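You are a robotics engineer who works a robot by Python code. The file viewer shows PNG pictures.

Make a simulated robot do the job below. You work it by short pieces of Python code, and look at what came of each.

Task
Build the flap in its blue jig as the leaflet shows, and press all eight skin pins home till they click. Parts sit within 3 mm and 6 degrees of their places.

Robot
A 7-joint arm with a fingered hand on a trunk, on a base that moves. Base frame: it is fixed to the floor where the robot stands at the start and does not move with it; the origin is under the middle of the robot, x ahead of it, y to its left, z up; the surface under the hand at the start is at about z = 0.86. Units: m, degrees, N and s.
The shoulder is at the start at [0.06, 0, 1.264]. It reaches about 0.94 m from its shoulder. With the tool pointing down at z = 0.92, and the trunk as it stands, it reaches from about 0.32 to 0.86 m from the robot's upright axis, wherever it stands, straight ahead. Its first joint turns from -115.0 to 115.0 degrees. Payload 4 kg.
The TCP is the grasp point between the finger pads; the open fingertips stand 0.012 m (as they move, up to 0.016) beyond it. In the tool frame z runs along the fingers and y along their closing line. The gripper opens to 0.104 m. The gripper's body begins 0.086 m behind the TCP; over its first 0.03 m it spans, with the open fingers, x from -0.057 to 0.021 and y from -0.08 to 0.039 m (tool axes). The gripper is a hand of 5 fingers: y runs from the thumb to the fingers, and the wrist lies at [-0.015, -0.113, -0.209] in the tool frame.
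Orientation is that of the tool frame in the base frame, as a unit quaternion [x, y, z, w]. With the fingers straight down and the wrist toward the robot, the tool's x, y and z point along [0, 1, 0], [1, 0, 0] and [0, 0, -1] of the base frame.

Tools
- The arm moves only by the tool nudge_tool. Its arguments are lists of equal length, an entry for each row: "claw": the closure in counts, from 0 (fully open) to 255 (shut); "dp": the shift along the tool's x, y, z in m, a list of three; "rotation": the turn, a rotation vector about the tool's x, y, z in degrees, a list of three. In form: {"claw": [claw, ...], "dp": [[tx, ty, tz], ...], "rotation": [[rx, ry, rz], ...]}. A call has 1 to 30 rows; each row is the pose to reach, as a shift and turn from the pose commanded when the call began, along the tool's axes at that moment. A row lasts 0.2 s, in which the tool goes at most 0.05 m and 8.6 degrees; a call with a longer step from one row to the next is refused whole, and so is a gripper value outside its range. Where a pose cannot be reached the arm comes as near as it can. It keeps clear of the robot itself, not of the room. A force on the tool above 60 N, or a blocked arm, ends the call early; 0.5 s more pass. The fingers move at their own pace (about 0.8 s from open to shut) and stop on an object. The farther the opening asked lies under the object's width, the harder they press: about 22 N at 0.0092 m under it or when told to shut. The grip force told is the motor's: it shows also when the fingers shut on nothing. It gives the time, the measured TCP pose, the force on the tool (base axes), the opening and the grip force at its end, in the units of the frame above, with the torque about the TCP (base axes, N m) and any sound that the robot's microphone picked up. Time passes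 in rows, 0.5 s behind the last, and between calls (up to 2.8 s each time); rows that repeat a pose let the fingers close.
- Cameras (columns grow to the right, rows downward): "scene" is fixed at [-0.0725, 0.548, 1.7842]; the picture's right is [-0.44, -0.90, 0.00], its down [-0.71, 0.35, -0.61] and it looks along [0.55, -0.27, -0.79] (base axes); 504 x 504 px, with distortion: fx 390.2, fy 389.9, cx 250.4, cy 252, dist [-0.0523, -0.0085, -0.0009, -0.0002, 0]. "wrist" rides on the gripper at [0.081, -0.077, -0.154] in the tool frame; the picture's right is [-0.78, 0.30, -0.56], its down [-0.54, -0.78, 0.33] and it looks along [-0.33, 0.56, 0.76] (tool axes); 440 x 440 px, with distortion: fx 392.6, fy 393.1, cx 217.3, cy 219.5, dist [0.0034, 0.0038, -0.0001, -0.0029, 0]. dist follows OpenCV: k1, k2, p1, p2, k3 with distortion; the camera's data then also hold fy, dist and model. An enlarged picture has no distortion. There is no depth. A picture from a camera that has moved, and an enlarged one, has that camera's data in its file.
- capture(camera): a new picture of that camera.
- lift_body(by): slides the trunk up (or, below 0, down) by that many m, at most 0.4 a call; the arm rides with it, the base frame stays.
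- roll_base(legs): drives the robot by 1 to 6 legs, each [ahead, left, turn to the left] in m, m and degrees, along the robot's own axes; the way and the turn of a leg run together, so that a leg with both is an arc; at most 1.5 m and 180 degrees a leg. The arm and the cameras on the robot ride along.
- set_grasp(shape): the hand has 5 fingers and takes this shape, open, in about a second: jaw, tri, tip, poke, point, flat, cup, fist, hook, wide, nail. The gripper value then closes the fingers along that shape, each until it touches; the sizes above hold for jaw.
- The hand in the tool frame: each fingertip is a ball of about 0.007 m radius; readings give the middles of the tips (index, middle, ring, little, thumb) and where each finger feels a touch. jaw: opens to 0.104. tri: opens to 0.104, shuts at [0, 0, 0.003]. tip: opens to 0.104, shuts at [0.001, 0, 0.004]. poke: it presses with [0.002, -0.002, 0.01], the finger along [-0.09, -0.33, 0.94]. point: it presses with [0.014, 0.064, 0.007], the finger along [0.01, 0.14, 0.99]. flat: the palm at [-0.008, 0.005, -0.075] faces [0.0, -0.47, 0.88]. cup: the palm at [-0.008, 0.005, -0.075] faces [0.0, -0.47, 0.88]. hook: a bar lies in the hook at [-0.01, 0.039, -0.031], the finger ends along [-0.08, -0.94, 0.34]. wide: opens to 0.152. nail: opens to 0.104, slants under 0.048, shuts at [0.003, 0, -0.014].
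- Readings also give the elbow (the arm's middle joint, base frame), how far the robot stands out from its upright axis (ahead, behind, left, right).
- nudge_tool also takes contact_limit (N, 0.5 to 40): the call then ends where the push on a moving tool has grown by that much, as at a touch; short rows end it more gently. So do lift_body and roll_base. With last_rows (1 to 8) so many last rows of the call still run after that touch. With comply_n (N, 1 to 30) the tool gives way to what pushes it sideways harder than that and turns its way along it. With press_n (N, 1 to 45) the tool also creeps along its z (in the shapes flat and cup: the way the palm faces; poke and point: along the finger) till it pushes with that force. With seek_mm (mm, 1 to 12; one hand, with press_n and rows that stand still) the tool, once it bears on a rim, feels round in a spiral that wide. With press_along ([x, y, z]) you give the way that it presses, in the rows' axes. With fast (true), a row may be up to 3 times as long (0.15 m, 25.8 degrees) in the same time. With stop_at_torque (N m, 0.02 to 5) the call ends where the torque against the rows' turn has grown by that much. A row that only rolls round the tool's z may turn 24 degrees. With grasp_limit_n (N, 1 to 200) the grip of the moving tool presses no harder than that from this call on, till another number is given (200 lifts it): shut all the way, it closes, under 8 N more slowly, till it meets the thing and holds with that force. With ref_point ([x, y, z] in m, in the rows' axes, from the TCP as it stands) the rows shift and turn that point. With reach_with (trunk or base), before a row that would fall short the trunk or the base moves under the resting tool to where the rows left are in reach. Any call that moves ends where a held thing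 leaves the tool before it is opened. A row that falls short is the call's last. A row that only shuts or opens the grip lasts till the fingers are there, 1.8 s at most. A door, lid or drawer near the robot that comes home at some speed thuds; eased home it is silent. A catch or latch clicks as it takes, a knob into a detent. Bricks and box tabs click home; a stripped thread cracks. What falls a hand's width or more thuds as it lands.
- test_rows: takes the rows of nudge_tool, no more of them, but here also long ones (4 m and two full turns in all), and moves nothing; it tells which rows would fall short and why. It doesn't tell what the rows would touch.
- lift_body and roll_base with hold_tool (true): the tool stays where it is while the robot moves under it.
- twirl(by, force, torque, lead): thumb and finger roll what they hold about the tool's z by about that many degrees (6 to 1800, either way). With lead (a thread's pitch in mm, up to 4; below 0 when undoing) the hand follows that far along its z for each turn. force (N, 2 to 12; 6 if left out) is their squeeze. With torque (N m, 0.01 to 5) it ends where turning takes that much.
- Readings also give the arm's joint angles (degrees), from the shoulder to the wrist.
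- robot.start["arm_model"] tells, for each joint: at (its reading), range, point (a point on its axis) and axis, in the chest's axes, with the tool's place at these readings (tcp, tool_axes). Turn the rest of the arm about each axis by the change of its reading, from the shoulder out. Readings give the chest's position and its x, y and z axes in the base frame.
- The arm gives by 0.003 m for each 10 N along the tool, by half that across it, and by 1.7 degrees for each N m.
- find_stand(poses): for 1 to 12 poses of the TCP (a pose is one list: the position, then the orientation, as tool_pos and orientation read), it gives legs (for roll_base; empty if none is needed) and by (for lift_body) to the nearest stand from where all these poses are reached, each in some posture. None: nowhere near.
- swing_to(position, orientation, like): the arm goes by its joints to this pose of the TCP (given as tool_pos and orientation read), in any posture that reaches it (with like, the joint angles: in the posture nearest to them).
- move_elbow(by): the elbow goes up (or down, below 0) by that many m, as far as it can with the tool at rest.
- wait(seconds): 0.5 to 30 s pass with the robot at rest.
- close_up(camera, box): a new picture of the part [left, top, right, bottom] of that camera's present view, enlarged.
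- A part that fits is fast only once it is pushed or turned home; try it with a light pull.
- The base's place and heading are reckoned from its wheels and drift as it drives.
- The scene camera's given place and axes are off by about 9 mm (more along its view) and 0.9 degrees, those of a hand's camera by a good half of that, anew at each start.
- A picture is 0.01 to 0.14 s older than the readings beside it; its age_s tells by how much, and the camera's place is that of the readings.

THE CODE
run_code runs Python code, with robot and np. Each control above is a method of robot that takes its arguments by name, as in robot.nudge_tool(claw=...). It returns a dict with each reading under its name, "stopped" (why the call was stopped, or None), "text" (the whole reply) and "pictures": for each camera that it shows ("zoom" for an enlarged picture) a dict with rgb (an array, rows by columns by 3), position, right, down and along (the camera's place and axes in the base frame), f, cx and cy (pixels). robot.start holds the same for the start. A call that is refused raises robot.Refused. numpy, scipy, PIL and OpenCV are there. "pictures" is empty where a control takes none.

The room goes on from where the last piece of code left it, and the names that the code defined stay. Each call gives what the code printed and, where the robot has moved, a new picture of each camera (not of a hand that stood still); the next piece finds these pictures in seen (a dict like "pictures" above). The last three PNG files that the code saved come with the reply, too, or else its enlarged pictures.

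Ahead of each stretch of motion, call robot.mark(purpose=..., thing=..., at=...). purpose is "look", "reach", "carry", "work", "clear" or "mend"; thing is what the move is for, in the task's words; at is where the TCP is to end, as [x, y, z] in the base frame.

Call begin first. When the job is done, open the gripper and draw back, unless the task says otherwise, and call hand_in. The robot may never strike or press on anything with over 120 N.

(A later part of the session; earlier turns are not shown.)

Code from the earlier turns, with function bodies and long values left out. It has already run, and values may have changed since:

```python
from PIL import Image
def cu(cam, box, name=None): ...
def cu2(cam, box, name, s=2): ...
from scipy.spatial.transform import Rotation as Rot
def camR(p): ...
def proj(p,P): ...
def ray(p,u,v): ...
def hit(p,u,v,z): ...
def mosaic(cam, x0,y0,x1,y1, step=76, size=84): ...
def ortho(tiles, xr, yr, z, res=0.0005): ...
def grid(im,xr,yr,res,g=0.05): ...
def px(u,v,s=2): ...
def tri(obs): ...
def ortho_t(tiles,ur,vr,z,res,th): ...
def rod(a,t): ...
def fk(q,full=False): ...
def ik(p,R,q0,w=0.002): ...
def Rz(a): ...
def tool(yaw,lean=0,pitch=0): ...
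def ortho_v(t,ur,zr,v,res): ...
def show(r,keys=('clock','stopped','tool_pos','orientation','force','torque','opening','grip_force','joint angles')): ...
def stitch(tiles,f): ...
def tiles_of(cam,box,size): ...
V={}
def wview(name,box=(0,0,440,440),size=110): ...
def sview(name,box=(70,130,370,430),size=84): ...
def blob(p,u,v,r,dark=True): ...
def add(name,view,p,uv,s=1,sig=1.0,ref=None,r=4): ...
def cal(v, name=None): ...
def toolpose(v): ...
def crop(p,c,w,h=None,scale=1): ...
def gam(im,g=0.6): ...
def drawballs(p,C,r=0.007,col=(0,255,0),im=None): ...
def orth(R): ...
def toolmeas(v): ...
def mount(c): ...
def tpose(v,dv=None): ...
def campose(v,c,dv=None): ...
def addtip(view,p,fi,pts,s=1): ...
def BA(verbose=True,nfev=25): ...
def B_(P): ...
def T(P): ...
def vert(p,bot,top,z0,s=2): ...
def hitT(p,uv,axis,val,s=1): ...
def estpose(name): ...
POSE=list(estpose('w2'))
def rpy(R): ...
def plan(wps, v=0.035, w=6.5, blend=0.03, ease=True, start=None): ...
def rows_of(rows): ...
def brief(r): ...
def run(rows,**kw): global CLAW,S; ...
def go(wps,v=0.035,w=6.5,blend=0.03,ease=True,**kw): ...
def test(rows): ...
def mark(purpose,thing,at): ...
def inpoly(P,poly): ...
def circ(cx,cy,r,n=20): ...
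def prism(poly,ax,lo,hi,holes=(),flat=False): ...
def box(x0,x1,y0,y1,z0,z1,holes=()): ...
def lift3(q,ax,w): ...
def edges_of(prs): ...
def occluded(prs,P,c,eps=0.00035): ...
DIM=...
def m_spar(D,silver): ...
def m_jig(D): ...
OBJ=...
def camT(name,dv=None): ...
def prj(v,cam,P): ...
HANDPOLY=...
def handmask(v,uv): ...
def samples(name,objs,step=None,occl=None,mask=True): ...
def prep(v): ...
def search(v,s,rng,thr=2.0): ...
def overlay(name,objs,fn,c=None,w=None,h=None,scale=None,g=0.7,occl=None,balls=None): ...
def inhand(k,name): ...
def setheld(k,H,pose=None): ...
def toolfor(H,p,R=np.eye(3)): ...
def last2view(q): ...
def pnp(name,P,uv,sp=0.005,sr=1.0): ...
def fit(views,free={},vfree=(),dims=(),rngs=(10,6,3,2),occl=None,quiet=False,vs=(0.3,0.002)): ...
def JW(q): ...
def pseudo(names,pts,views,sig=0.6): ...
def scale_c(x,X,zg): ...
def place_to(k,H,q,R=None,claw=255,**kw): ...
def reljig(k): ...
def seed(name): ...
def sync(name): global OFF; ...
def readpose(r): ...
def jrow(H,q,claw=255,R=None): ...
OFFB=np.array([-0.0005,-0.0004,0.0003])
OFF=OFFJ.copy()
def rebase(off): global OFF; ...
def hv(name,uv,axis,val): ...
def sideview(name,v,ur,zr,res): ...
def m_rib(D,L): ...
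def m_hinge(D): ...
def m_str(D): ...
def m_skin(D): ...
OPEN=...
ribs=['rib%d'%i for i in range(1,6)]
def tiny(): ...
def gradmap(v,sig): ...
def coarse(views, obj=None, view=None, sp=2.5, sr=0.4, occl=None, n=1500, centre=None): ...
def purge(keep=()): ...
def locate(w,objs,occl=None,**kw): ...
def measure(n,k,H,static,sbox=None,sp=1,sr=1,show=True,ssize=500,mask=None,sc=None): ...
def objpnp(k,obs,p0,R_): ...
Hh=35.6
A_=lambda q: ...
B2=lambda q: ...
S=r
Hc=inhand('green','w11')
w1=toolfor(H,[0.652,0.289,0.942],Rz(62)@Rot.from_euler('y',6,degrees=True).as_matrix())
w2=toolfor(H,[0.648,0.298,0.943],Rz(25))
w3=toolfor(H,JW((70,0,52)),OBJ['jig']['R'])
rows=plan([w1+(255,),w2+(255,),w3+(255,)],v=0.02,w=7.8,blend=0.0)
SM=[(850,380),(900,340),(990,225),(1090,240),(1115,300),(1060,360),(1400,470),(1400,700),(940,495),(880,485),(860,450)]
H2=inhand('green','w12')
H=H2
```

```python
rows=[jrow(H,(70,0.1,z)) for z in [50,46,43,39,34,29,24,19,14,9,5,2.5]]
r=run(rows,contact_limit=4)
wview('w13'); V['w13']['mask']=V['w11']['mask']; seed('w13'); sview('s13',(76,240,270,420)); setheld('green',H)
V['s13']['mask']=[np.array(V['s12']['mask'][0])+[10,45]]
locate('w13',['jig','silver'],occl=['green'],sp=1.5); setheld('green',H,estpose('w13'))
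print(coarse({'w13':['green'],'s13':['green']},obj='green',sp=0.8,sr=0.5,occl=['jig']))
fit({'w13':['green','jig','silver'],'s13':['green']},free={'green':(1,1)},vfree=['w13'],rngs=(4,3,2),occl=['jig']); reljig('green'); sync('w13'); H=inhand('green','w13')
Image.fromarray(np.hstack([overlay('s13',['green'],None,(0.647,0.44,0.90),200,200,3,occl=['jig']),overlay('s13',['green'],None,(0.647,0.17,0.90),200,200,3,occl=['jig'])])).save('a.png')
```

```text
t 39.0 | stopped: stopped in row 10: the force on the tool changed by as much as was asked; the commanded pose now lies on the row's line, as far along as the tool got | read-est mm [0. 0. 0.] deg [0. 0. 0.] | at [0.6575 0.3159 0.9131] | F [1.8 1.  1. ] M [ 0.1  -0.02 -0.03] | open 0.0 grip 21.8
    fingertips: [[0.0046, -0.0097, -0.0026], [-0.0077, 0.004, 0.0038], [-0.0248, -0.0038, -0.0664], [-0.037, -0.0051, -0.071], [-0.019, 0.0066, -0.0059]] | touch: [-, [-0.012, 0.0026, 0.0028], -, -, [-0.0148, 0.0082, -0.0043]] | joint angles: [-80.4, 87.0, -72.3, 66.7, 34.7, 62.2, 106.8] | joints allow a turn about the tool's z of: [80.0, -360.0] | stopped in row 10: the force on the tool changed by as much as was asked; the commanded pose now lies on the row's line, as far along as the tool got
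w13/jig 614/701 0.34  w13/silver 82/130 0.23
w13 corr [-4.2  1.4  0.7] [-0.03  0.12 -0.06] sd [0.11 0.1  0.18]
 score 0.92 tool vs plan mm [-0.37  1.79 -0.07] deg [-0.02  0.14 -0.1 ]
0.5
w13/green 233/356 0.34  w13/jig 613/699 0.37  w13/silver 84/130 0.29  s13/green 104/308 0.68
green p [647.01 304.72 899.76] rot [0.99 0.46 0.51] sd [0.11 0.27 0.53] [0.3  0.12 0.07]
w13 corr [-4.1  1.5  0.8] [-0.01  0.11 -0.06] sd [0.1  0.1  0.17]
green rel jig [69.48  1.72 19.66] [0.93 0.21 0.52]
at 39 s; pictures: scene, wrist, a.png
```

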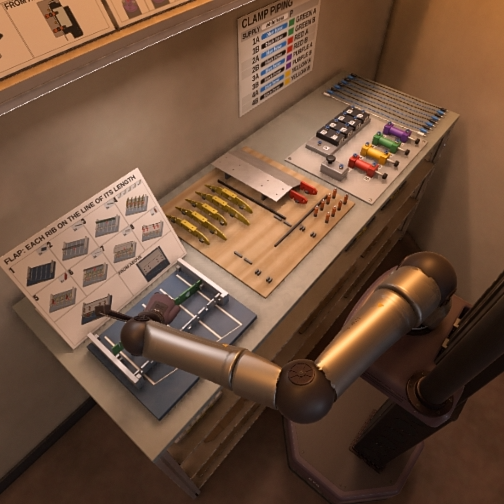

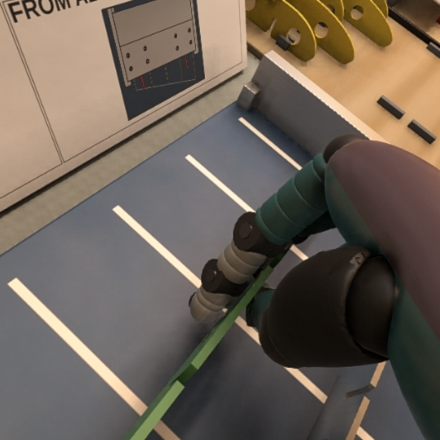

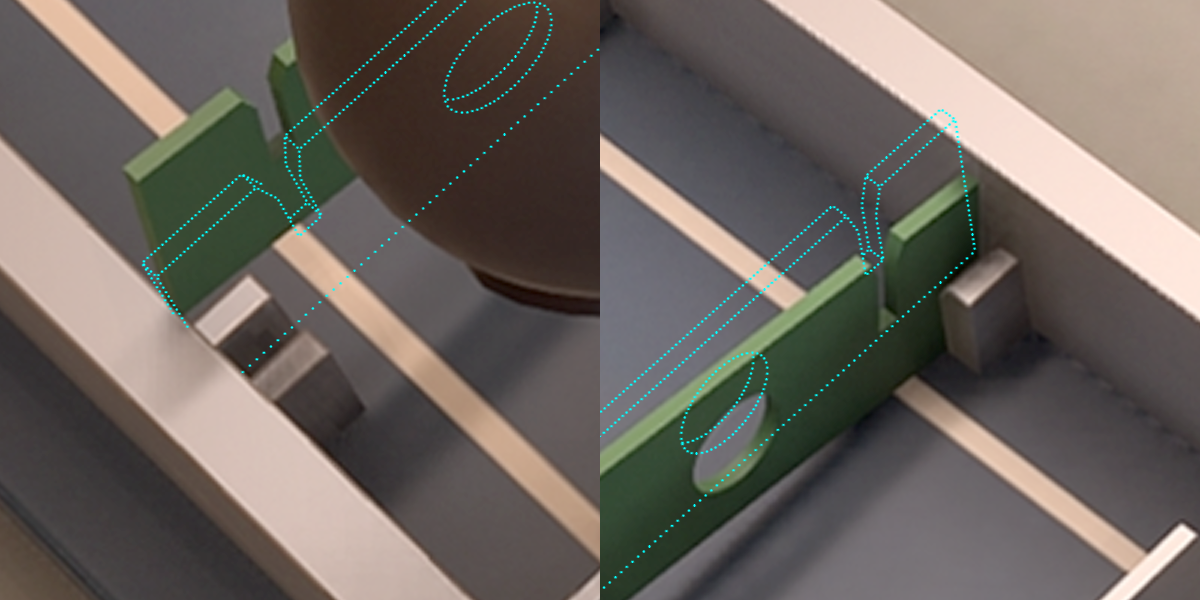

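```python
OBJ['green']['p']=JW((70,2,21)); OBJ['green']['R']=Rot.from_euler('x',8,degrees=True).as_matrix()
print(coarse({'w13':['green'],'s13':['green']},obj='green',sp=1.5,sr=0.8,occl=['jig']))
fit({'w13':['green','jig','silver'],'s13':['green']},free={'green':(1,1)},vfree=['w13'],rngs=(4,3,2),occl=['jig']); reljig('green'); sync('w13'); H=inhand('green','w13')
def corners(k,Q): J=OBJ['jig']; o=OBJ[k]; return [(J['R'].T@(o['p']+o['R']@np.array(q)/1000-J['p'])*1000).round(2) for q in Q]
print(corners('green',[(0,150,0),(0,150,Hh),(0,-150,0),(0,-150,Hh)]))
print('tips in spar',[(H[1].T@(np.array(t)-H[0])*1000).round(1) for t in S['fingertips']])
Image.fromarray(np.hstack([overlay('s13',['green','jig'],None,(0.647,0.445,0.925),130,130,5,occl=['jig']),overlay('s13',['green','jig'],None,(0.647,0.16,0.90),130,130,5,occl=['jig'])])).save('a.png')
```

```text
0.88
w13/green 344/360 0.21  w13/jig 626/697 0.48  w13/silver 84/130 0.28  s13/green 303/311 0.31
green p [647.16 305.86 900.89] rot [ 8.15  0.69 -0.  ] sd [0.09 0.14 0.21] [0.1  0.1  0.05]
w13 corr [-3.9  1.6  1.2] [ 0.09  0.14 -0.1 ] sd [0.08 0.08 0.13]
green rel jig [69.63  2.87 20.79] [8.09 0.44 0.02]
[array([ 69.66, 151.37,  41.9 ]), array([ 69.93, 146.36,  77.15]), array([  69.59, -145.64,   -0.32]), array([  69.87, -150.65,   34.92])]
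tips in spar [array([10. , 24.6, 12.5]), array([5.7, 6.6, 6.3]), array([-33.1,  14.1,  67.3]), array([-45.8,  11. ,  68.5]), array([-6.3,  0.8, 13.4])]
at 39 s; pictures: a.png
```

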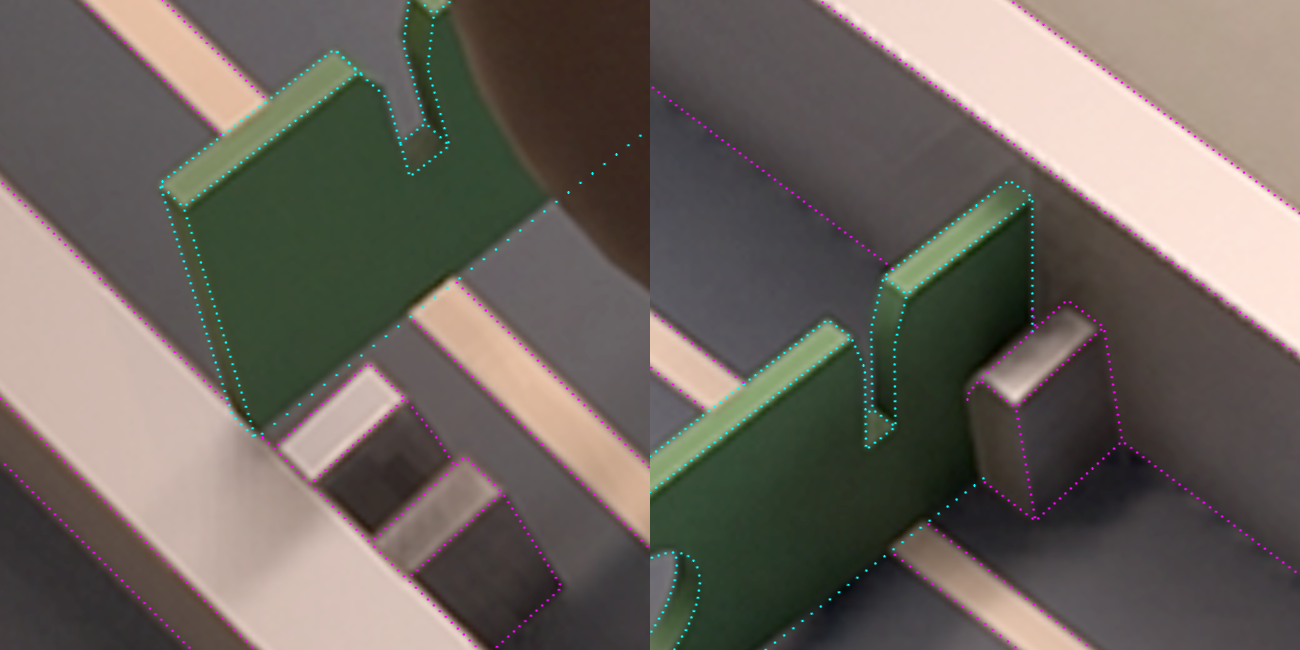

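```python
def Rx(a): return Rot.from_euler('x',a,degrees=True).as_matrix()
def Ry(a): return Rot.from_euler('y',a,degrees=True).as_matrix()
def crow(H,local,q,R,claw=255): return jrow(H,np.array(q,float)-R@np.array(local,float),claw,R)
rows=[crow(H,(0,150,0),(69.8,v,z),Rx(a)) for v,z,a in [(151.3,42.4,7),(151.0,42.8,5.5),(150.3,43,4.2),(149.7,43,4),(149.7,42.5,4),(149.7,39,3.4),(149.7,34,2.4),(149.7,29,1.4),(149.8,25,0.6)]]
r=run(rows)
def look_green(n,dz):
    global H
    w='w%d'%n; s='s%d'%n
    wview(w); V[w]['mask']=V['w11']['mask']; seed(w); sview(s,(76,240,270,420)); setheld('green',H)
    V[s]['mask']=[np.array(V['s12']['mask'][0])+dz]
    locate(w,['jig','silver'],occl=['green'],sp=1.5); setheld('green',H,estpose(w))
    print(coarse({w:['green'],s:['green']},obj='green',sp=0.8,sr=(1.5,0.5,0.5),occl=['jig']))
    fit({w:['green','jig','silver'],s:['green']},free={'green':(1,1)},vfree=[w],rngs=(4,3,2),occl=['jig']); reljig('green'); sync(w); H=inhand('green',w)
    print(corners('green',[(0,150,0),(0,150,Hh),(0,-150,0),(0,-150,Hh)])); purge()
    Image.fromarray(np.hstack([overlay(s,['green'],None,(0.647,0.44,0.91),200,200,2.5,occl=['jig']),overlay(s,['green'],None,(0.647,0.17,0.91),200,200,2.5,occl=['jig'])])).save('a.png')
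look_green(14,[10,45])
```

```text
t 41.1 | stopped: None | read-est mm [ 0.2 -0.9  1.5] deg [-0.02 -0.15 -0.03] | at [0.6574 0.3163 0.9146] | F [ 0.3  1.6 -1.3] M [ 0.06  0.01 -0.05] | open 0.0 grip 21.8
    fingertips: [[0.0046, -0.0097, -0.0026], [-0.0077, 0.004, 0.0038], [-0.0248, -0.0038, -0.0664], [-0.037, -0.0051, -0.071], [-0.019, 0.0066, -0.0059]] | touch: [-, [-0.0122, 0.0025, 0.0037], -, -, [-0.0148, 0.0076, -0.0044]] | joint angles: [-79.7, 90.1, -74.2, 61.4, 30.4, 68.1, 108.5] | joints allow a turn about the tool's z of: [70.0, -130.0]
w14/jig 603/675 0.31  w14/silver 69/133 0.13
w14 corr [-4.7  1.7 -0.7] [ 0.07  0.15 -0.06] sd [0.12 0.14 0.19]
 score 0.93 tool vs plan mm [ 0.21 -0.44  0.03] deg [ 0.03 -0.02 -0.08]
0.84
w14/green 332/355 0.27  w14/jig 633/676 0.29  w14/silver 72/134 0.17  s14/green 272/318 0.35
green p [647.52 302.47 903.92] rot [-0.59  0.25  0.01] sd [0.11 0.16 0.23] [0.11 0.11 0.06]
w14 corr [-4.7  1.7 -0.6] [ 0.08  0.11 -0.05] sd [0.1  0.11 0.16]
green rel jig [69.97 -0.52 23.82] [-0.65  0.    0.01]
[array([ 69.94, 149.47,  22.13]), array([ 69.94, 149.87,  57.73]), array([  70.01, -150.51,   25.51]), array([  70.01, -150.11,   61.11])]
at 41 s; pictures: scene, wrist, a.png
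```

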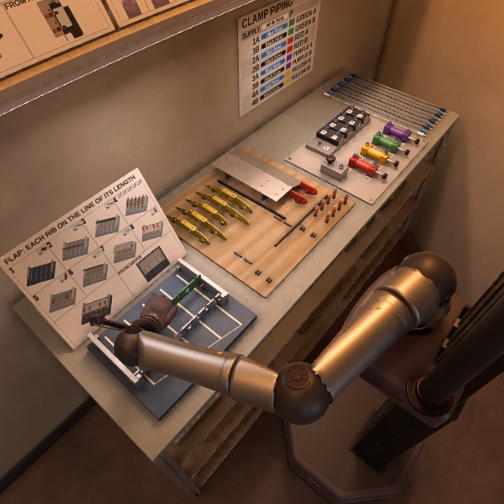

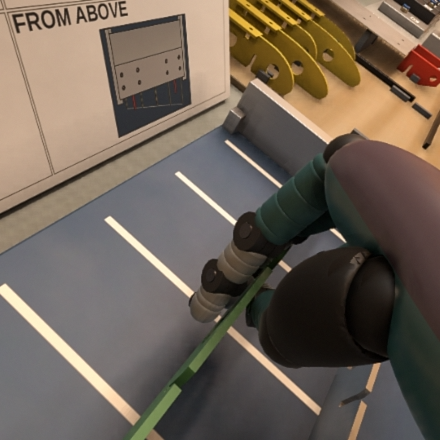

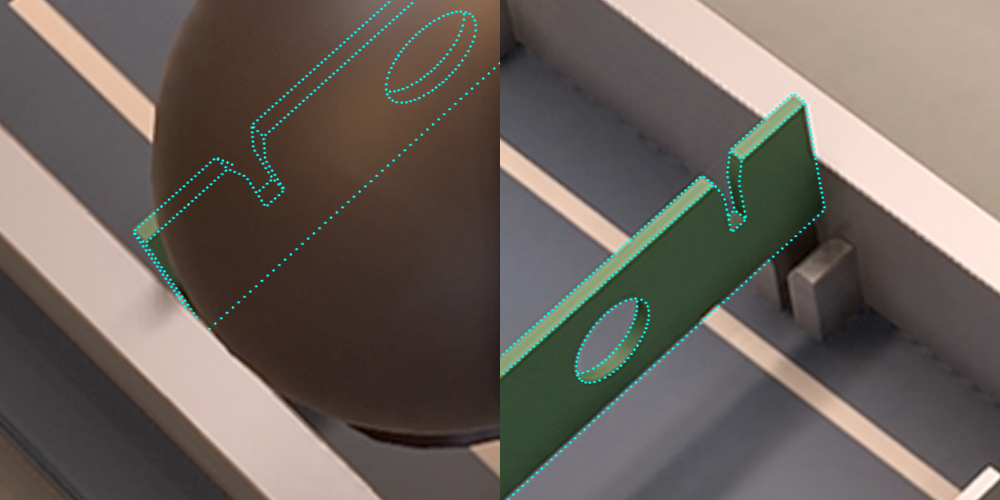

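```python
rows=[jrow(H,(70,v,z)) for v,z in [(0,21),(0.2,17),(0.4,12),(0.5,7),(0.5,4),(0.5,2.5)]]
r=run(rows,contact_limit=5)
look_green(15,[15,65])
print('tips in spar',[(H[1].T@(np.array(t)-H[0])*1000).round(1) for t in S['fingertips']]); print(H[1])
```

```text
t 43.5 | stopped: stopped in row 6: the force on the tool changed by as much as was asked; the commanded pose now lies on the row's line, as far along as the tool got | read-est mm [0. 0. 0.] deg [0. 0. 0.] | at [0.6563 0.3164 0.8962] | F [1.1 0.2 2.2] M [-0.04  0.04  0.12] | open 0.0 grip 21.9
    fingertips: [[0.0066, -0.0057, 0.0007], [-0.0076, 0.0051, 0.0046], [-0.0247, -0.0067, -0.0625], [-0.0375, -0.0071, -0.0684], [-0.019, 0.0056, -0.0045]] | touch: [-, [-0.0118, 0.0037, 0.0044], -, -, [-0.0151, 0.007, -0.0033]] | joint angles: [-79.3, 91.8, -73.3, 60.3, 30.6, 67.5, 109.9] | joints allow a turn about the tool's z of: [70.0, -140.0] | stopped in row 6: the force on the tool changed by as much as was asked; the commanded pose now lies on the row's line, as far along as the tool got
w15/jig 609/689 0.36  w15/silver 58/125 0.23
w15 corr [-5.1  0.4 -1.1] [ 0.04  0.15 -0.1 ] sd [0.09 0.13 0.16]
 score 0.91 tool vs plan mm [ 0.17 -0.77 -0.95] deg [ 0.04  0.16 -0.18]
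0.85
w15/green 329/342 0.31  w15/jig 606/691 0.38  w15/silver 66/125 0.24  s15/green 226/258 0.32
green p [647.47 302.77 883.91] rot [-1.31 -0.09  0.09] sd [0.1  0.2  0.26] [0.13 0.11 0.06]
w15 corr [-5.   0.5 -1. ] [ 0.09  0.15 -0.1 ] sd [0.08 0.11 0.14]
green rel jig [70.   -0.24  3.81] [-1.36 -0.34  0.09]
[array([ 69.77, 149.72,   0.24]), array([ 69.56, 150.57,  35.83]), array([  70.24, -150.19,    7.39]), array([  70.03, -149.35,   42.98])]
tips in spar [array([13.2, 20.4, 11.7]), array([5.4, 4.7, 6.4]), array([-33.4,  13.7,  64.2]), array([-46.7,   9.6,  66.6]), array([-7.2,  0.5, 12.3])]
[[ 0.8916  0.3811  0.2444]
 [ 0.3467 -0.9219  0.1728]
 [ 0.2912 -0.0693 -0.9542]]
at 44 s; pictures: scene, wrist, a.png
```

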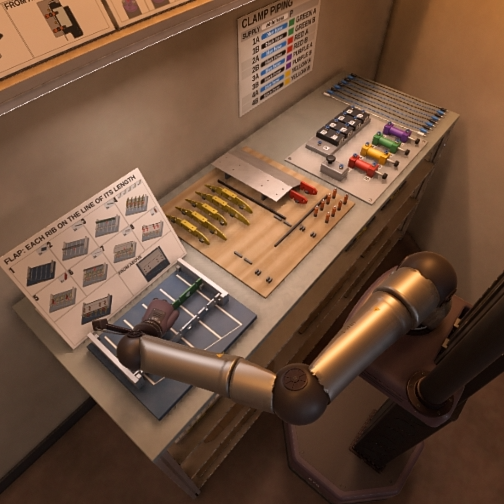

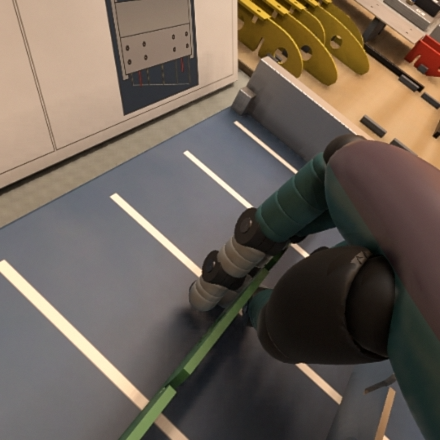

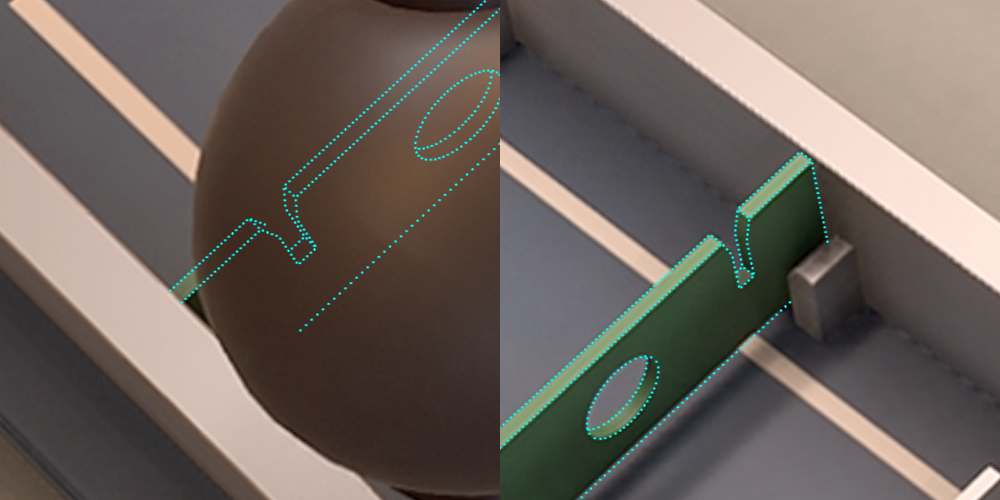

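```python
mark('clear','green rear spar',POSE[0]+[-0.008,0,0.06])
p0,Rr=POSE[0].copy(),POSE[1].copy()
rows=[(p0+np.array(d)/1000,Rz(a)@Rr,c) for d,a,c in [((-1.5,0,0),3,200),((-4,0,1.5),9,140),((-6.5,0,4),15,130),((-7.5,0,8),17,130),((-7.5,0,18),17,130),((-7.5,0,35),15,130),((-7.5,-3,52),10,130),((-7.5,-8,62),5,130)]]
r=run(rows,grasp_limit_n=10)
sview('s16',(76,240,270,420)); V['s16']['mask']=[np.array(V['s12']['mask'][0])]
OBJ['green']['p']=JW((70,0.3,-0.3)); OBJ['green']['R']=OBJ['jig']['R'].copy()
wview('w16'); seed('w16'); V['w16']['mask']=[OPEN,HANDPOLY]
locate('w16',['jig'],occl=['green','silver'])
fit({'w16':['green','silver','jig'],'s16':['green','silver']},free={'green':(1,0.5),'silver':(1,0.5)},vfree=['w16'],rngs=(8,5,3,2),occl=['jig']); reljig('green'); reljig('silver'); sync('w16')
Image.fromarray(np.hstack([overlay('w16',['green','jig','silver'],None,(879,879),1750,1750,0.4),overlay('s16',['green'],None,(0.64,0.30,0.92),1000,1000,0.7,occl=['jig'])])).save('a.png')
```

```text
t 45.7 | stopped: None | read-est mm [-0.  -1.6 -0.1] deg [ 0.32 -0.08  0.22] | at [0.649  0.3077 0.9574] | F [0.  0.5 0.6] M [ 0.02 -0.01  0.01] | open 0.0524 grip 0.1
    fingertips: [[0.0079, 0.033, 0.0035], [-0.008, 0.0331, 0.0037], [-0.0246, -0.0071, -0.0549], [-0.0358, -0.0077, -0.0622], [-0.0009, -0.0343, 0.0032]] | joint angles: [-84.0, 84.2, -74.3, 70.9, 28.3, 61.7, 101.3] | joints allow a turn about the tool's z of: [80.0, -120.0]
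w16/jig 401/453 0.22
w16 corr [-4.2  1.3 -0.9] [ 0.02 -0.    0.1 ] sd [0.58 0.43 0.3 ]
 score 0.94 tool vs plan mm [ 0.4  -0.3  -1.11] deg [ 0.38 -0.08  0.26]
w16/green 269/282 0.20  w16/jig 400/451 0.24  s16/green 273/324 0.17  s16/silver 394/412 0.16
green p [647.97 303.72 879.69] rot [ 0.01 -0.02 -0.01] sd [0.25 0.21 0.5 ] [0.17 0.16 0.09]
silver p [577.35 303.74 879.94] rot [ 0.04 -0.29  0.01] sd [0.37 0.27 0.8 ] [0.27 0.22 0.13]
w16 corr [-3.6  1.4 -0.9] [-0.02  0.14  0.01] sd [0.28 0.21 0.27]
green rel jig [70.52  0.71 -0.4 ] [-0.05 -0.27 -0.01]
silver rel jig [-0.09  0.73 -0.46] [-0.02 -0.54  0.01]
at 46 s; pictures: scene, wrist, a.png
```

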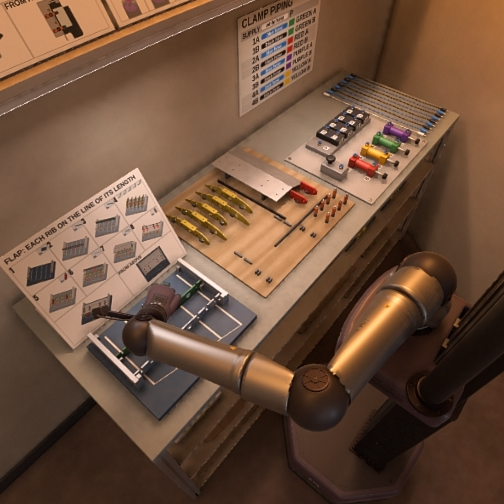

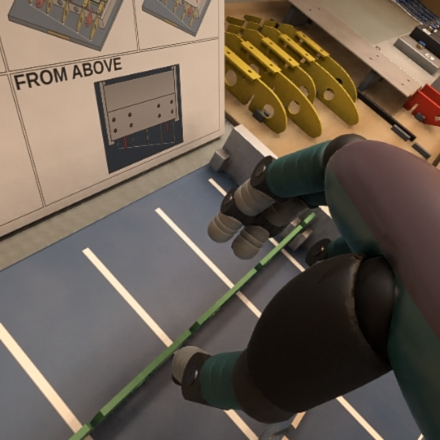

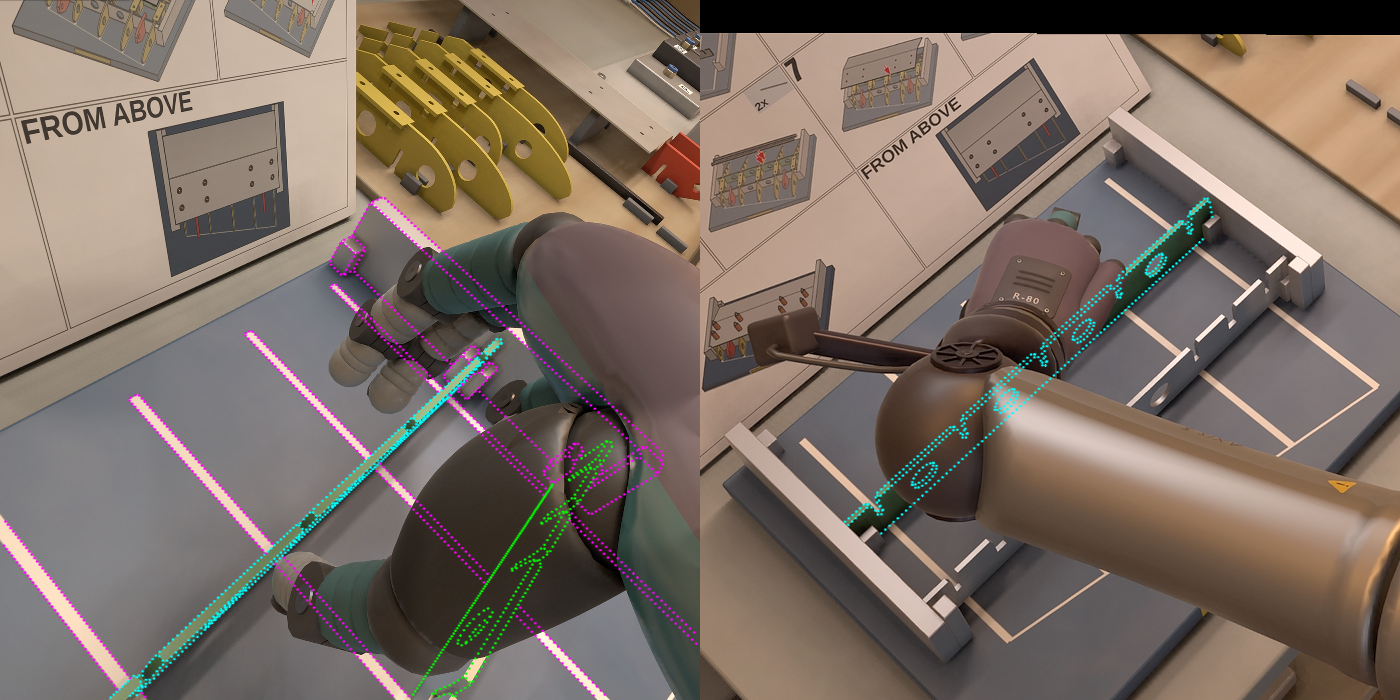

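```python
def com(prs):
    m=0; c=np.zeros(3)
    for pr in prs:
        for sgn,q in [(1,pr['poly'])]+[(-1,h) for h in pr['holes']]:
            x,y=q.T; cr=x*np.roll(y,-1)-np.roll(x,-1)*y; A=cr.sum()/2; cc=np.array([((x+np.roll(x,-1))*cr).sum(),((y+np.roll(y,-1))*cr).sum()])/(6*A)
            vol=sgn*abs(A)*(pr['hi']-pr['lo']); m+=vol; c+=vol*lift3(cc[None],pr['ax'],(pr['hi']+pr['lo'])/2)[0]
    return (c/m*1000).round(1),round(m*2.7e6,1)
for k in ribs+['h1','skin','str1','green']: print(k,com(OBJ[k]['fn'](DIM)))
SPH=[((0.081,-0.077,-0.154),0.028),((-0.015,-0.113,-0.209),0.048),((0.035,-0.095,-0.185),0.02),((-0.018,-0.06,-0.14),0.045),((-0.018,-0.01,-0.095),0.048),((0,-0.04,-0.05),0.025),((0,0.03,-0.04),0.025),((0,0,0),0.025)]
def leaf_clear(rows):
    n=np.array([-0.272,0,0.141]); n/=np.linalg.norm(n); best=9
    for p,R,_ in rows:
        for c,rad in SPH:
            X=p+R@np.array(c); d1=n@(X-[0.7696,0,0.862]); d2=max(0.096-X[1],X[1]-0.51); d3=X[2]-1.134
            ds=np.array([d1,d2,d3]); d=np.linalg.norm(np.maximum(ds,0)) if (ds>0).any() else ds.max(); best=min(best,d-rad)
    return round(float(best),3)
def ribgrip(k,s,Rt,dz=0.0335):
    o=OBJ[k]; return o['p']+o['R']@np.array([s/1000,0,dz])-Rt@np.array([0,-0.0005,0.0033])
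g=ribgrip('rib5',33,tool(-90)); print(g)
rebase(OFFB); p0=POSE[0]
rows=plan([(p0+[0.005,-0.06,0.012],tool(-70),150),((0.69,0.0,0.975),tool(-85),185),(g+[-0.02,0.01,0.055],tool(-90),185),(g+[0,0,0.028],tool(-90),185,0.025)],v=0.042,blend=0.06)
print(len(rows),leaf_clear(rows)); test(rows)
```

```text
rib1 (array([38.8,  0. , 18.7]), np.float64(52.6))
rib2 (array([27.2,  0. , 18.3]), np.float64(59.7))
rib3 (array([44.5,  0. , 18.9]), np.float64(49.1))
rib4 (array([21.3,  0. , 18.2]), np.float64(63.2))
rib5 (array([33. ,  0. , 18.5]), np.float64(56.2))
h1 (array([-15.6,   0. ,  18. ]), np.float64(32.6))
skin (array([73.9, -0. , -6.7]), np.float64(136.3))
str1 (array([0. , 0. , 4.4]), np.float64(39.8))
green (array([ 0. , -0. , 17.4]), np.float64(76.1))
[ 0.8278 -0.1684  0.9033]
17 0.084
every row is in reach
fingertips at the last pose, as now bent (base frame): [[0.842, 0.178, 0.926], [0.827, 0.171, 0.926], [0.794, 0.2, 0.985], [0.784, 0.196, 0.992], [0.806, 0.235, 0.927]]
at 46 s; pictures: scene, wrist
```

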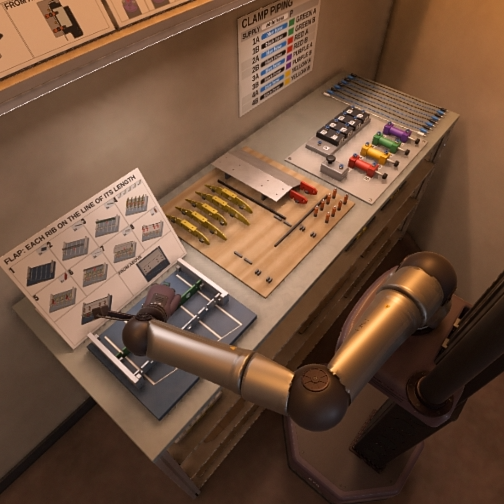

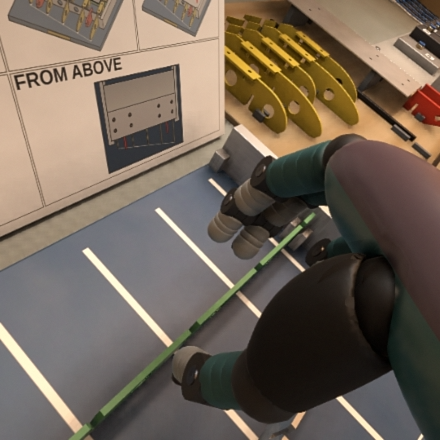

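```python
mark('reach','rib for the middle line',g)
r=run(rows)
HOVM=V['w3']['mask']
wview('w17'); V['w17']['mask']=HOVM
locate('w17',['rib5','rib4','str2','skin'],sp=3)
overlay('w17',['rib5','rib4','str2','skin'],'a.png',scale=0.5)
```

```text
t 49.8 | stopped: None | read-est mm [-1.5  1.  -1.1] deg [ 0.31 -0.19 -0.16] | at [ 0.8278 -0.1684  0.9313] | F [ 0.8  0.6 -0.3] M [ 0.01  0.   -0.01] | open 0.029 grip 0.0
    fingertips: [[0.0089, 0.0213, 0.0041], [-0.008, 0.0205, 0.004], [-0.0252, -0.0072, -0.0564], [-0.0358, -0.0077, -0.0622], [0.0, -0.0223, 0.0028]] | joint angles: [-17.2, 84.5, -66.8, 42.3, 32.3, 67.6, 78.7] | joints allow a turn about the tool's z of: [20.0, -160.0]
w17/rib5 377/506 0.44  w17/rib4 318/489 0.25  w17/str2 110/188 0.53  w17/skin 289/470 0.14
w17 corr [ 1.3  1.5 -0.5] [0.03 0.14 0.04] sd [0.06 0.04 0.1 ]
 score 0.78 tool vs plan mm [ 0.63  3.28 -2.1 ] deg [ 0.31  0.02 -0.12]
at 50 s; pictures: scene, wrist, a.png
```

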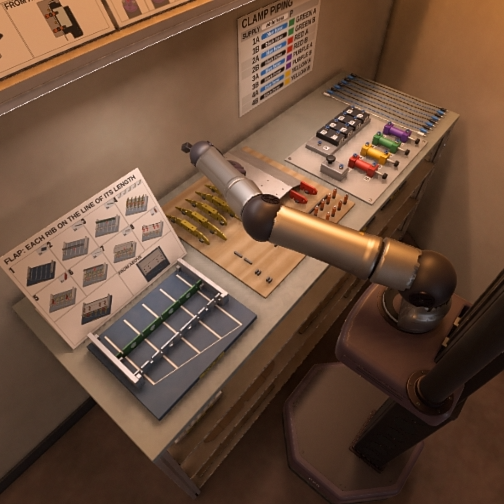

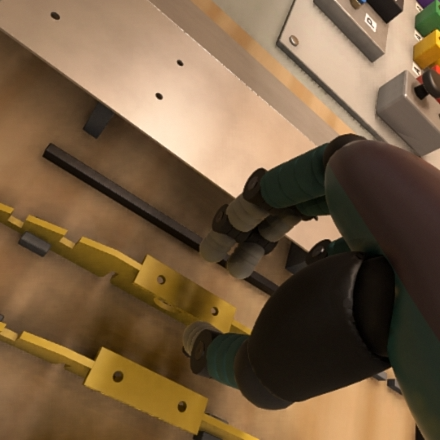

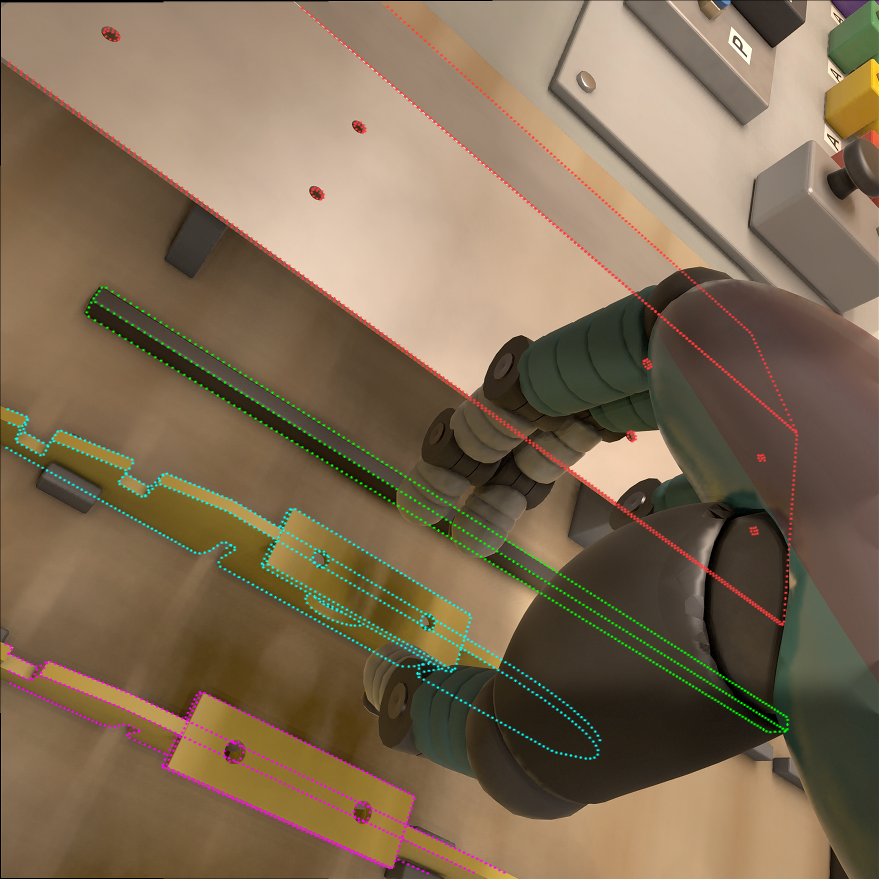

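```python
sync('w17'); OFFRm=OFF.copy()
r=go([(g+[0,0,0.014],tool(-90),185),(g,tool(-90),185)],v=0.014,blend=0.01)
r=run([(g,tool(-90),255)],grasp_limit_n=10)
wview('w18'); V['w18']['mask']=HOVM
locate('w18',['rib4','str2','skin'],sp=1,occl=['rib5'])
print(coarse({'w18':['rib5']},obj='rib5',sp=0.5,sr=(2,0.3,0.5)))
fit({'w18':['rib5']},free={'rib5':(1,(3,0.5,1))},rngs=(4,3,2)); H=inhand('rib5','w18'); sync('w18')
def inpart(H,Q): return [None if t is None or isinstance(t,str) else (H[1].T@(np.array(t)-H[0])*1000).round(1) for t in Q]
print('tips',inpart(H,S['fingertips']),'touch',inpart(H,S['touch']))
overlay('w18',['rib5','rib4','str2','skin'],'a.png',(700,1000),1300,1000,0.7)
```

```text
t 51.0 | stopped: None | read-est mm [ 1.8 -1.2  1.5] deg [-0.21 -0.42 -0.04] | at [ 0.8278 -0.1684  0.9033] | F [ 0.5 -0.3 -0.8] M [-0.01  0.04  0.02] | open 0.029 grip 0.0
    fingertips: [[0.0089, 0.0213, 0.0041], [-0.008, 0.0205, 0.004], [-0.0252, -0.0072, -0.0564], [-0.0358, -0.0077, -0.0622], [0.0, -0.0223, 0.0028]] | joint angles: [-17.0, 87.2, -67.9, 41.8, 34.0, 66.1, 79.6] | joints allow a turn about the tool's z of: [20.0, -160.0]
t 52.5 | stopped: None | read-est mm [ 1.6 -1.   1. ] deg [-0.21 -0.42 -0.04] | at [ 0.8278 -0.1684  0.9033] | F [-0.3  0.4 -0.2] M [ 0.   -0.01  0.  ] | open 0.01 grip 9.9
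    mean force: [-0.19, 0.27, 0.09] | fingertips: [[0.0092, 0.007, 0.0026], [-0.0093, 0.0084, 0.0025], [-0.0247, -0.0069, -0.0589], [-0.0361, -0.008, -0.0643], [0.0012, -0.0068, 0.0006]] | touch: [[0.0095, 0.0056, -0.0029], [-0.0084, 0.0022, 0.001], -, -, [0.0013, -0.0024, -0.0029]] | joint angles: [-17.0, 87.2, -67.9, 41.8, 34.0, 66.1, 79.6] | joints allow a turn about the tool's z of: [20.0, -160.0]
w18/rib4 337/492 0.20  w18/str2 82/167 1.00  w18/skin 261/454 0.05
w18 corr [ 2.1  1.1 -1.3] [0.05 0.11 0.03] sd [0.06 0.05 0.12]
 score 0.73 tool vs plan mm [ 1.57 -0.39  0.09] deg [-0.17 -0.29 -0.11]
0.19
w18/rib5 103/516 0.83
rib5 p [ 794.8  -167.95  866.49] rot [-2.64  0.36  0.86] sd [0.54 0.47 0.85] [0.39 0.46 0.27]
tips [array([ 43.5, -10.1,  34.3]), array([ 24.9, -11.2,  34.1]), array([ 9.1,  1.7, 95.9]), array([ -2.4,   2.8, 101.3]), array([35.7,  3.7, 36.8])] touch [array([43.7, -9. , 39.8]), array([25.9, -5.1, 35.9]), None, None, array([35.7, -0.8, 40.1])]
at 53 s; pictures: scene, wrist, a.png
```

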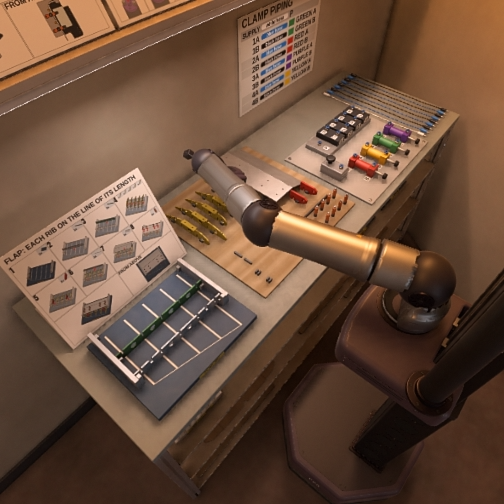

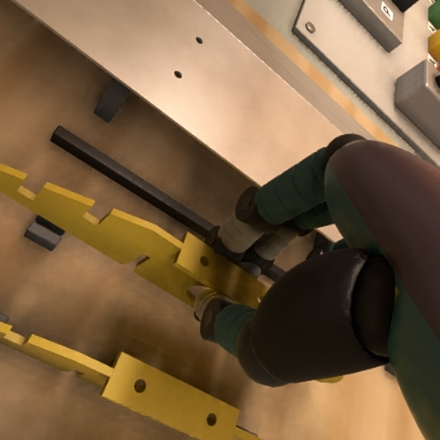

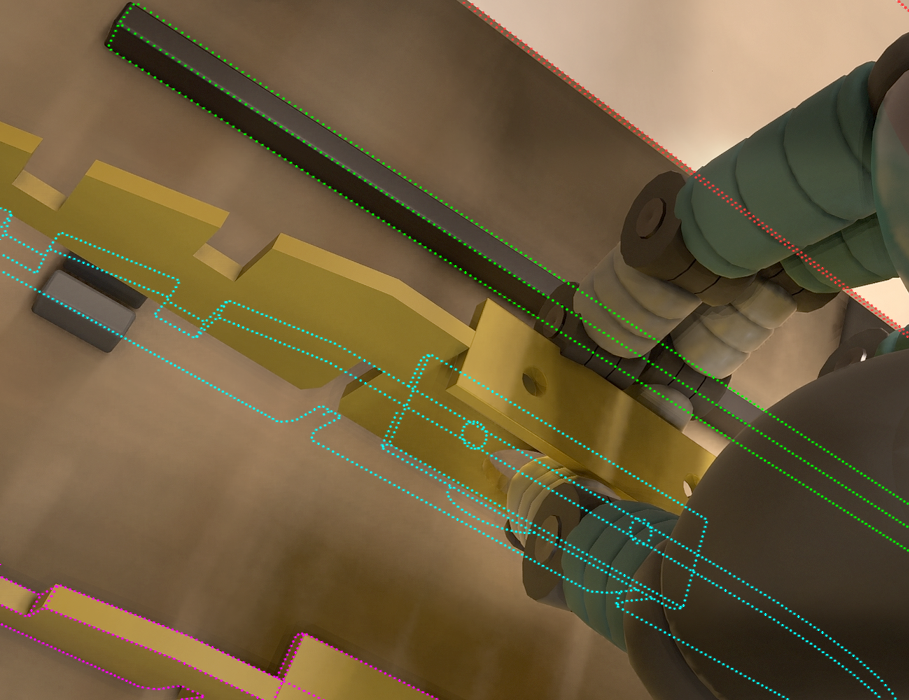

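```python
p,R=estpose('w18')
OBJ['rib5']['p']=np.array([0.7948,-0.169,0.877]); OBJ['rib5']['R']=np.eye(3)
V['w18']['mask']=[[(1758,660),(1480,540),(1370,520),(1000,730),(820,900),(830,980),(1040,1130),(1000,1230),(880,1210),(760,1130),(760,1290),(980,1460),(1100,1550),(1500,1470),(1700,1758),(1758,1758)]]
print(coarse({'w18':['rib5']},obj='rib5',sp=2,sr=(5,2,2),centre=p,n=2500))
fit({'w18':['rib5']},free={'rib5':(2,3)},rngs=(6,4,3,2)); H=inhand('rib5','w18')
print('tips',inpart(H,S['fingertips']),'touch',inpart(H,S['touch']))
overlay('w18',['rib5'],'a.png',(700,1050),1400,1000,0.7)
```

```text
0.8
w18/rib5 434/541 0.30
rib5 p [ 796.98 -167.88  877.55] rot [ 6.29 -3.16  0.45] sd [0.07 0.1  0.22] [0.11 0.13 0.06]
tips [array([42.8, -5.8, 21.8]), array([24.3, -7. , 23. ]), array([12.1, 15.3, 82.9]), array([ 1. , 17.1, 88.7]), array([35. ,  8.2, 22.6])] touch [array([43.4, -3.8, 27.1]), array([25.3, -0.7, 23.7]), None, None, array([35.3,  4.2, 26.6])]
at 53 s; pictures: a.png
```

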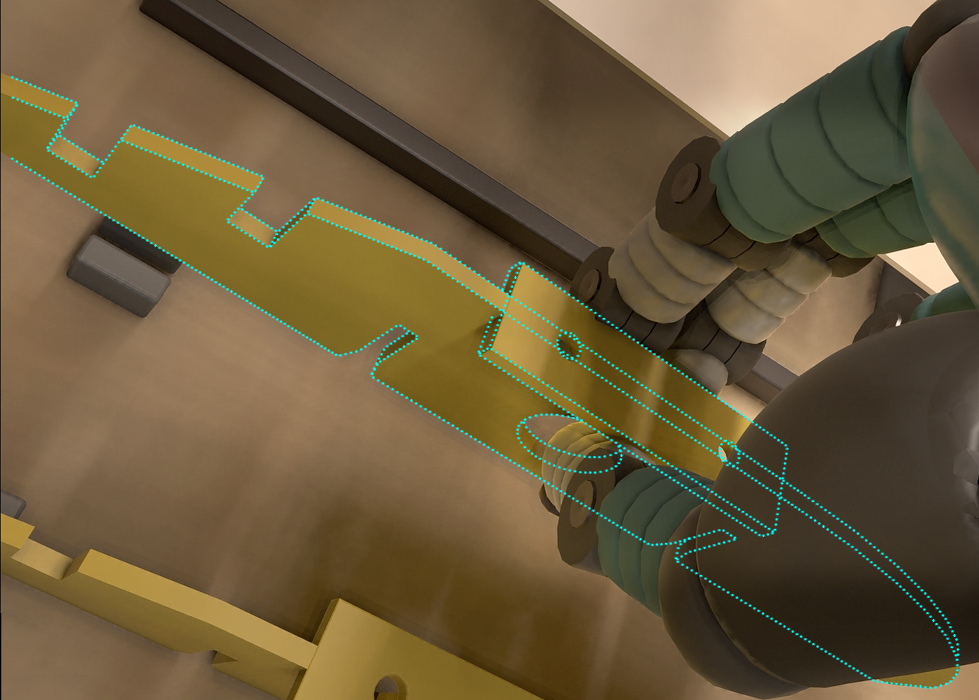

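```python
OFFJm=np.array([-0.004,0.001,-0.0005])
def carry_rib(k,H,vj,off,z=43,kw={}):
    pj,Rj=toolfor(H,JW((0.2,vj,z)),OBJ['jig']['R']); mark('carry',NAME[k],toolfor(H,JW((0.2,vj,0)))[0])
    rebase(off); p0,Rr=POSE[0].copy(),POSE[1].copy(); zt=pj[2]+0.022
    rows=plan([(p0+[0,0,0.025],Rr,255,0.016),(np.array([p0[0]-0.03,p0[1]+0.003,zt]),Rj,255,0.028),(np.array([pj[0]+0.03,max(p0[1]+0.02,0.04),zt]),Rj,255),(np.array([pj[0],pj[1]-0.03,zt-0.003]),Rj,255),(pj,Rj,255,0.022)],v=0.04,blend=0.04)
    print(len(rows),'rows, leaflet',leaf_clear(rows)); t=robot.test_rows(**rows_of(rows))['text']; print(t.split('\n')[0])
    if not t.startswith('every'): print(t); return None
    return run(rows,**kw)
NAME={'rib1':'53 mm nose rib','rib2':'81 mm nose rib','rib3':'shortest rib','rib4':'longest rib','rib5':'middle rib','h1':'red hinge','h2':'red hinge'}
RIBM=V['w18']['mask']
r=carry_rib('rib5',H,0.7,OFFJm)
H=measure(19,'rib5',H,['jig','silver','green'],(100,250,230,380),sr=2,mask=RIBM,sc=(0.035,0,0),ssize=600)
print('tips',inpart(H,S['fingertips']),'touch',inpart(H,S['touch']))
```

```text
19 rows, leaflet 0.077
every row is in reach
t 56.9 | stopped: None | read-est mm [-0.1 -1.8  0.3] deg [0.08 0.09 0.19] | at [0.6117 0.3052 0.9473] | F [-0.2 -0.  -0.6] M [ 0.01 -0.02  0.  ] | open 0.0042 grip 10.2
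    fingertips: [[0.0097, 0.0062, 0.0035], [-0.0093, 0.0066, 0.0025], [-0.0245, -0.0049, -0.0647], [-0.0377, -0.0044, -0.0705], [-0.0006, -0.008, 0.0019]] | touch: [[0.0092, 0.005, -0.0049], [-0.0104, 0.0016, 0.001], -, -, [-0.0001, -0.0047, -0.003]] | joint angles: [-67.3, 84.3, -69.2, 45.6, 32.9, 100.4, 113.2] | joints allow a turn about the tool's z of: [20.0, -270.0]
w19/jig 798/931 0.55  w19/silver 143/231 0.45  w19/green 454/583 0.78
w19 corr [-2.7  0.1  0.4] [-0.13  0.09 -0.03] sd [0.04 0.05 0.1 ]
 score 0.87 tool vs plan mm [ 0.52 -2.69  1.07] deg [-0.14  0.21  0.12]
 held score 0.79
w19/rib5 420/514 0.26  w19/jig 808/934 0.51  w19/silver 144/231 0.43  w19/green 458/587 0.78  s19/rib5 211/558 0.73
rib5 p [577.92 300.06 923.41] rot [-0.13 -0.58  3.67] sd [0.1  0.19 0.34] [0.11 0.19 0.12]
w19 corr [-2.7  0.1  0.3] [-0.14  0.1  -0.02] sd [0.04 0.05 0.1 ]
rib5 rel jig [ 0.29 -2.91 43.02] [-0.2  -0.83  3.67]
in hand [-0.0328 -0.0003  0.027 ] [ 8.2745  1.755  93.8818]
tips [array([43.6, -7.1, 21.1]), array([24.8, -5.9, 23.5]), array([15.5, 13.8, 89.8]), array([ 2.8, 14.9, 96.5]), array([34.5,  8. , 21.8])] touch [array([43.9, -4.9, 29.4]), array([24.1, -0.7, 24.5]), None, None, array([35.1,  5.2, 27. ])]
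at 57 s; pictures: scene, wrist, a.png
```

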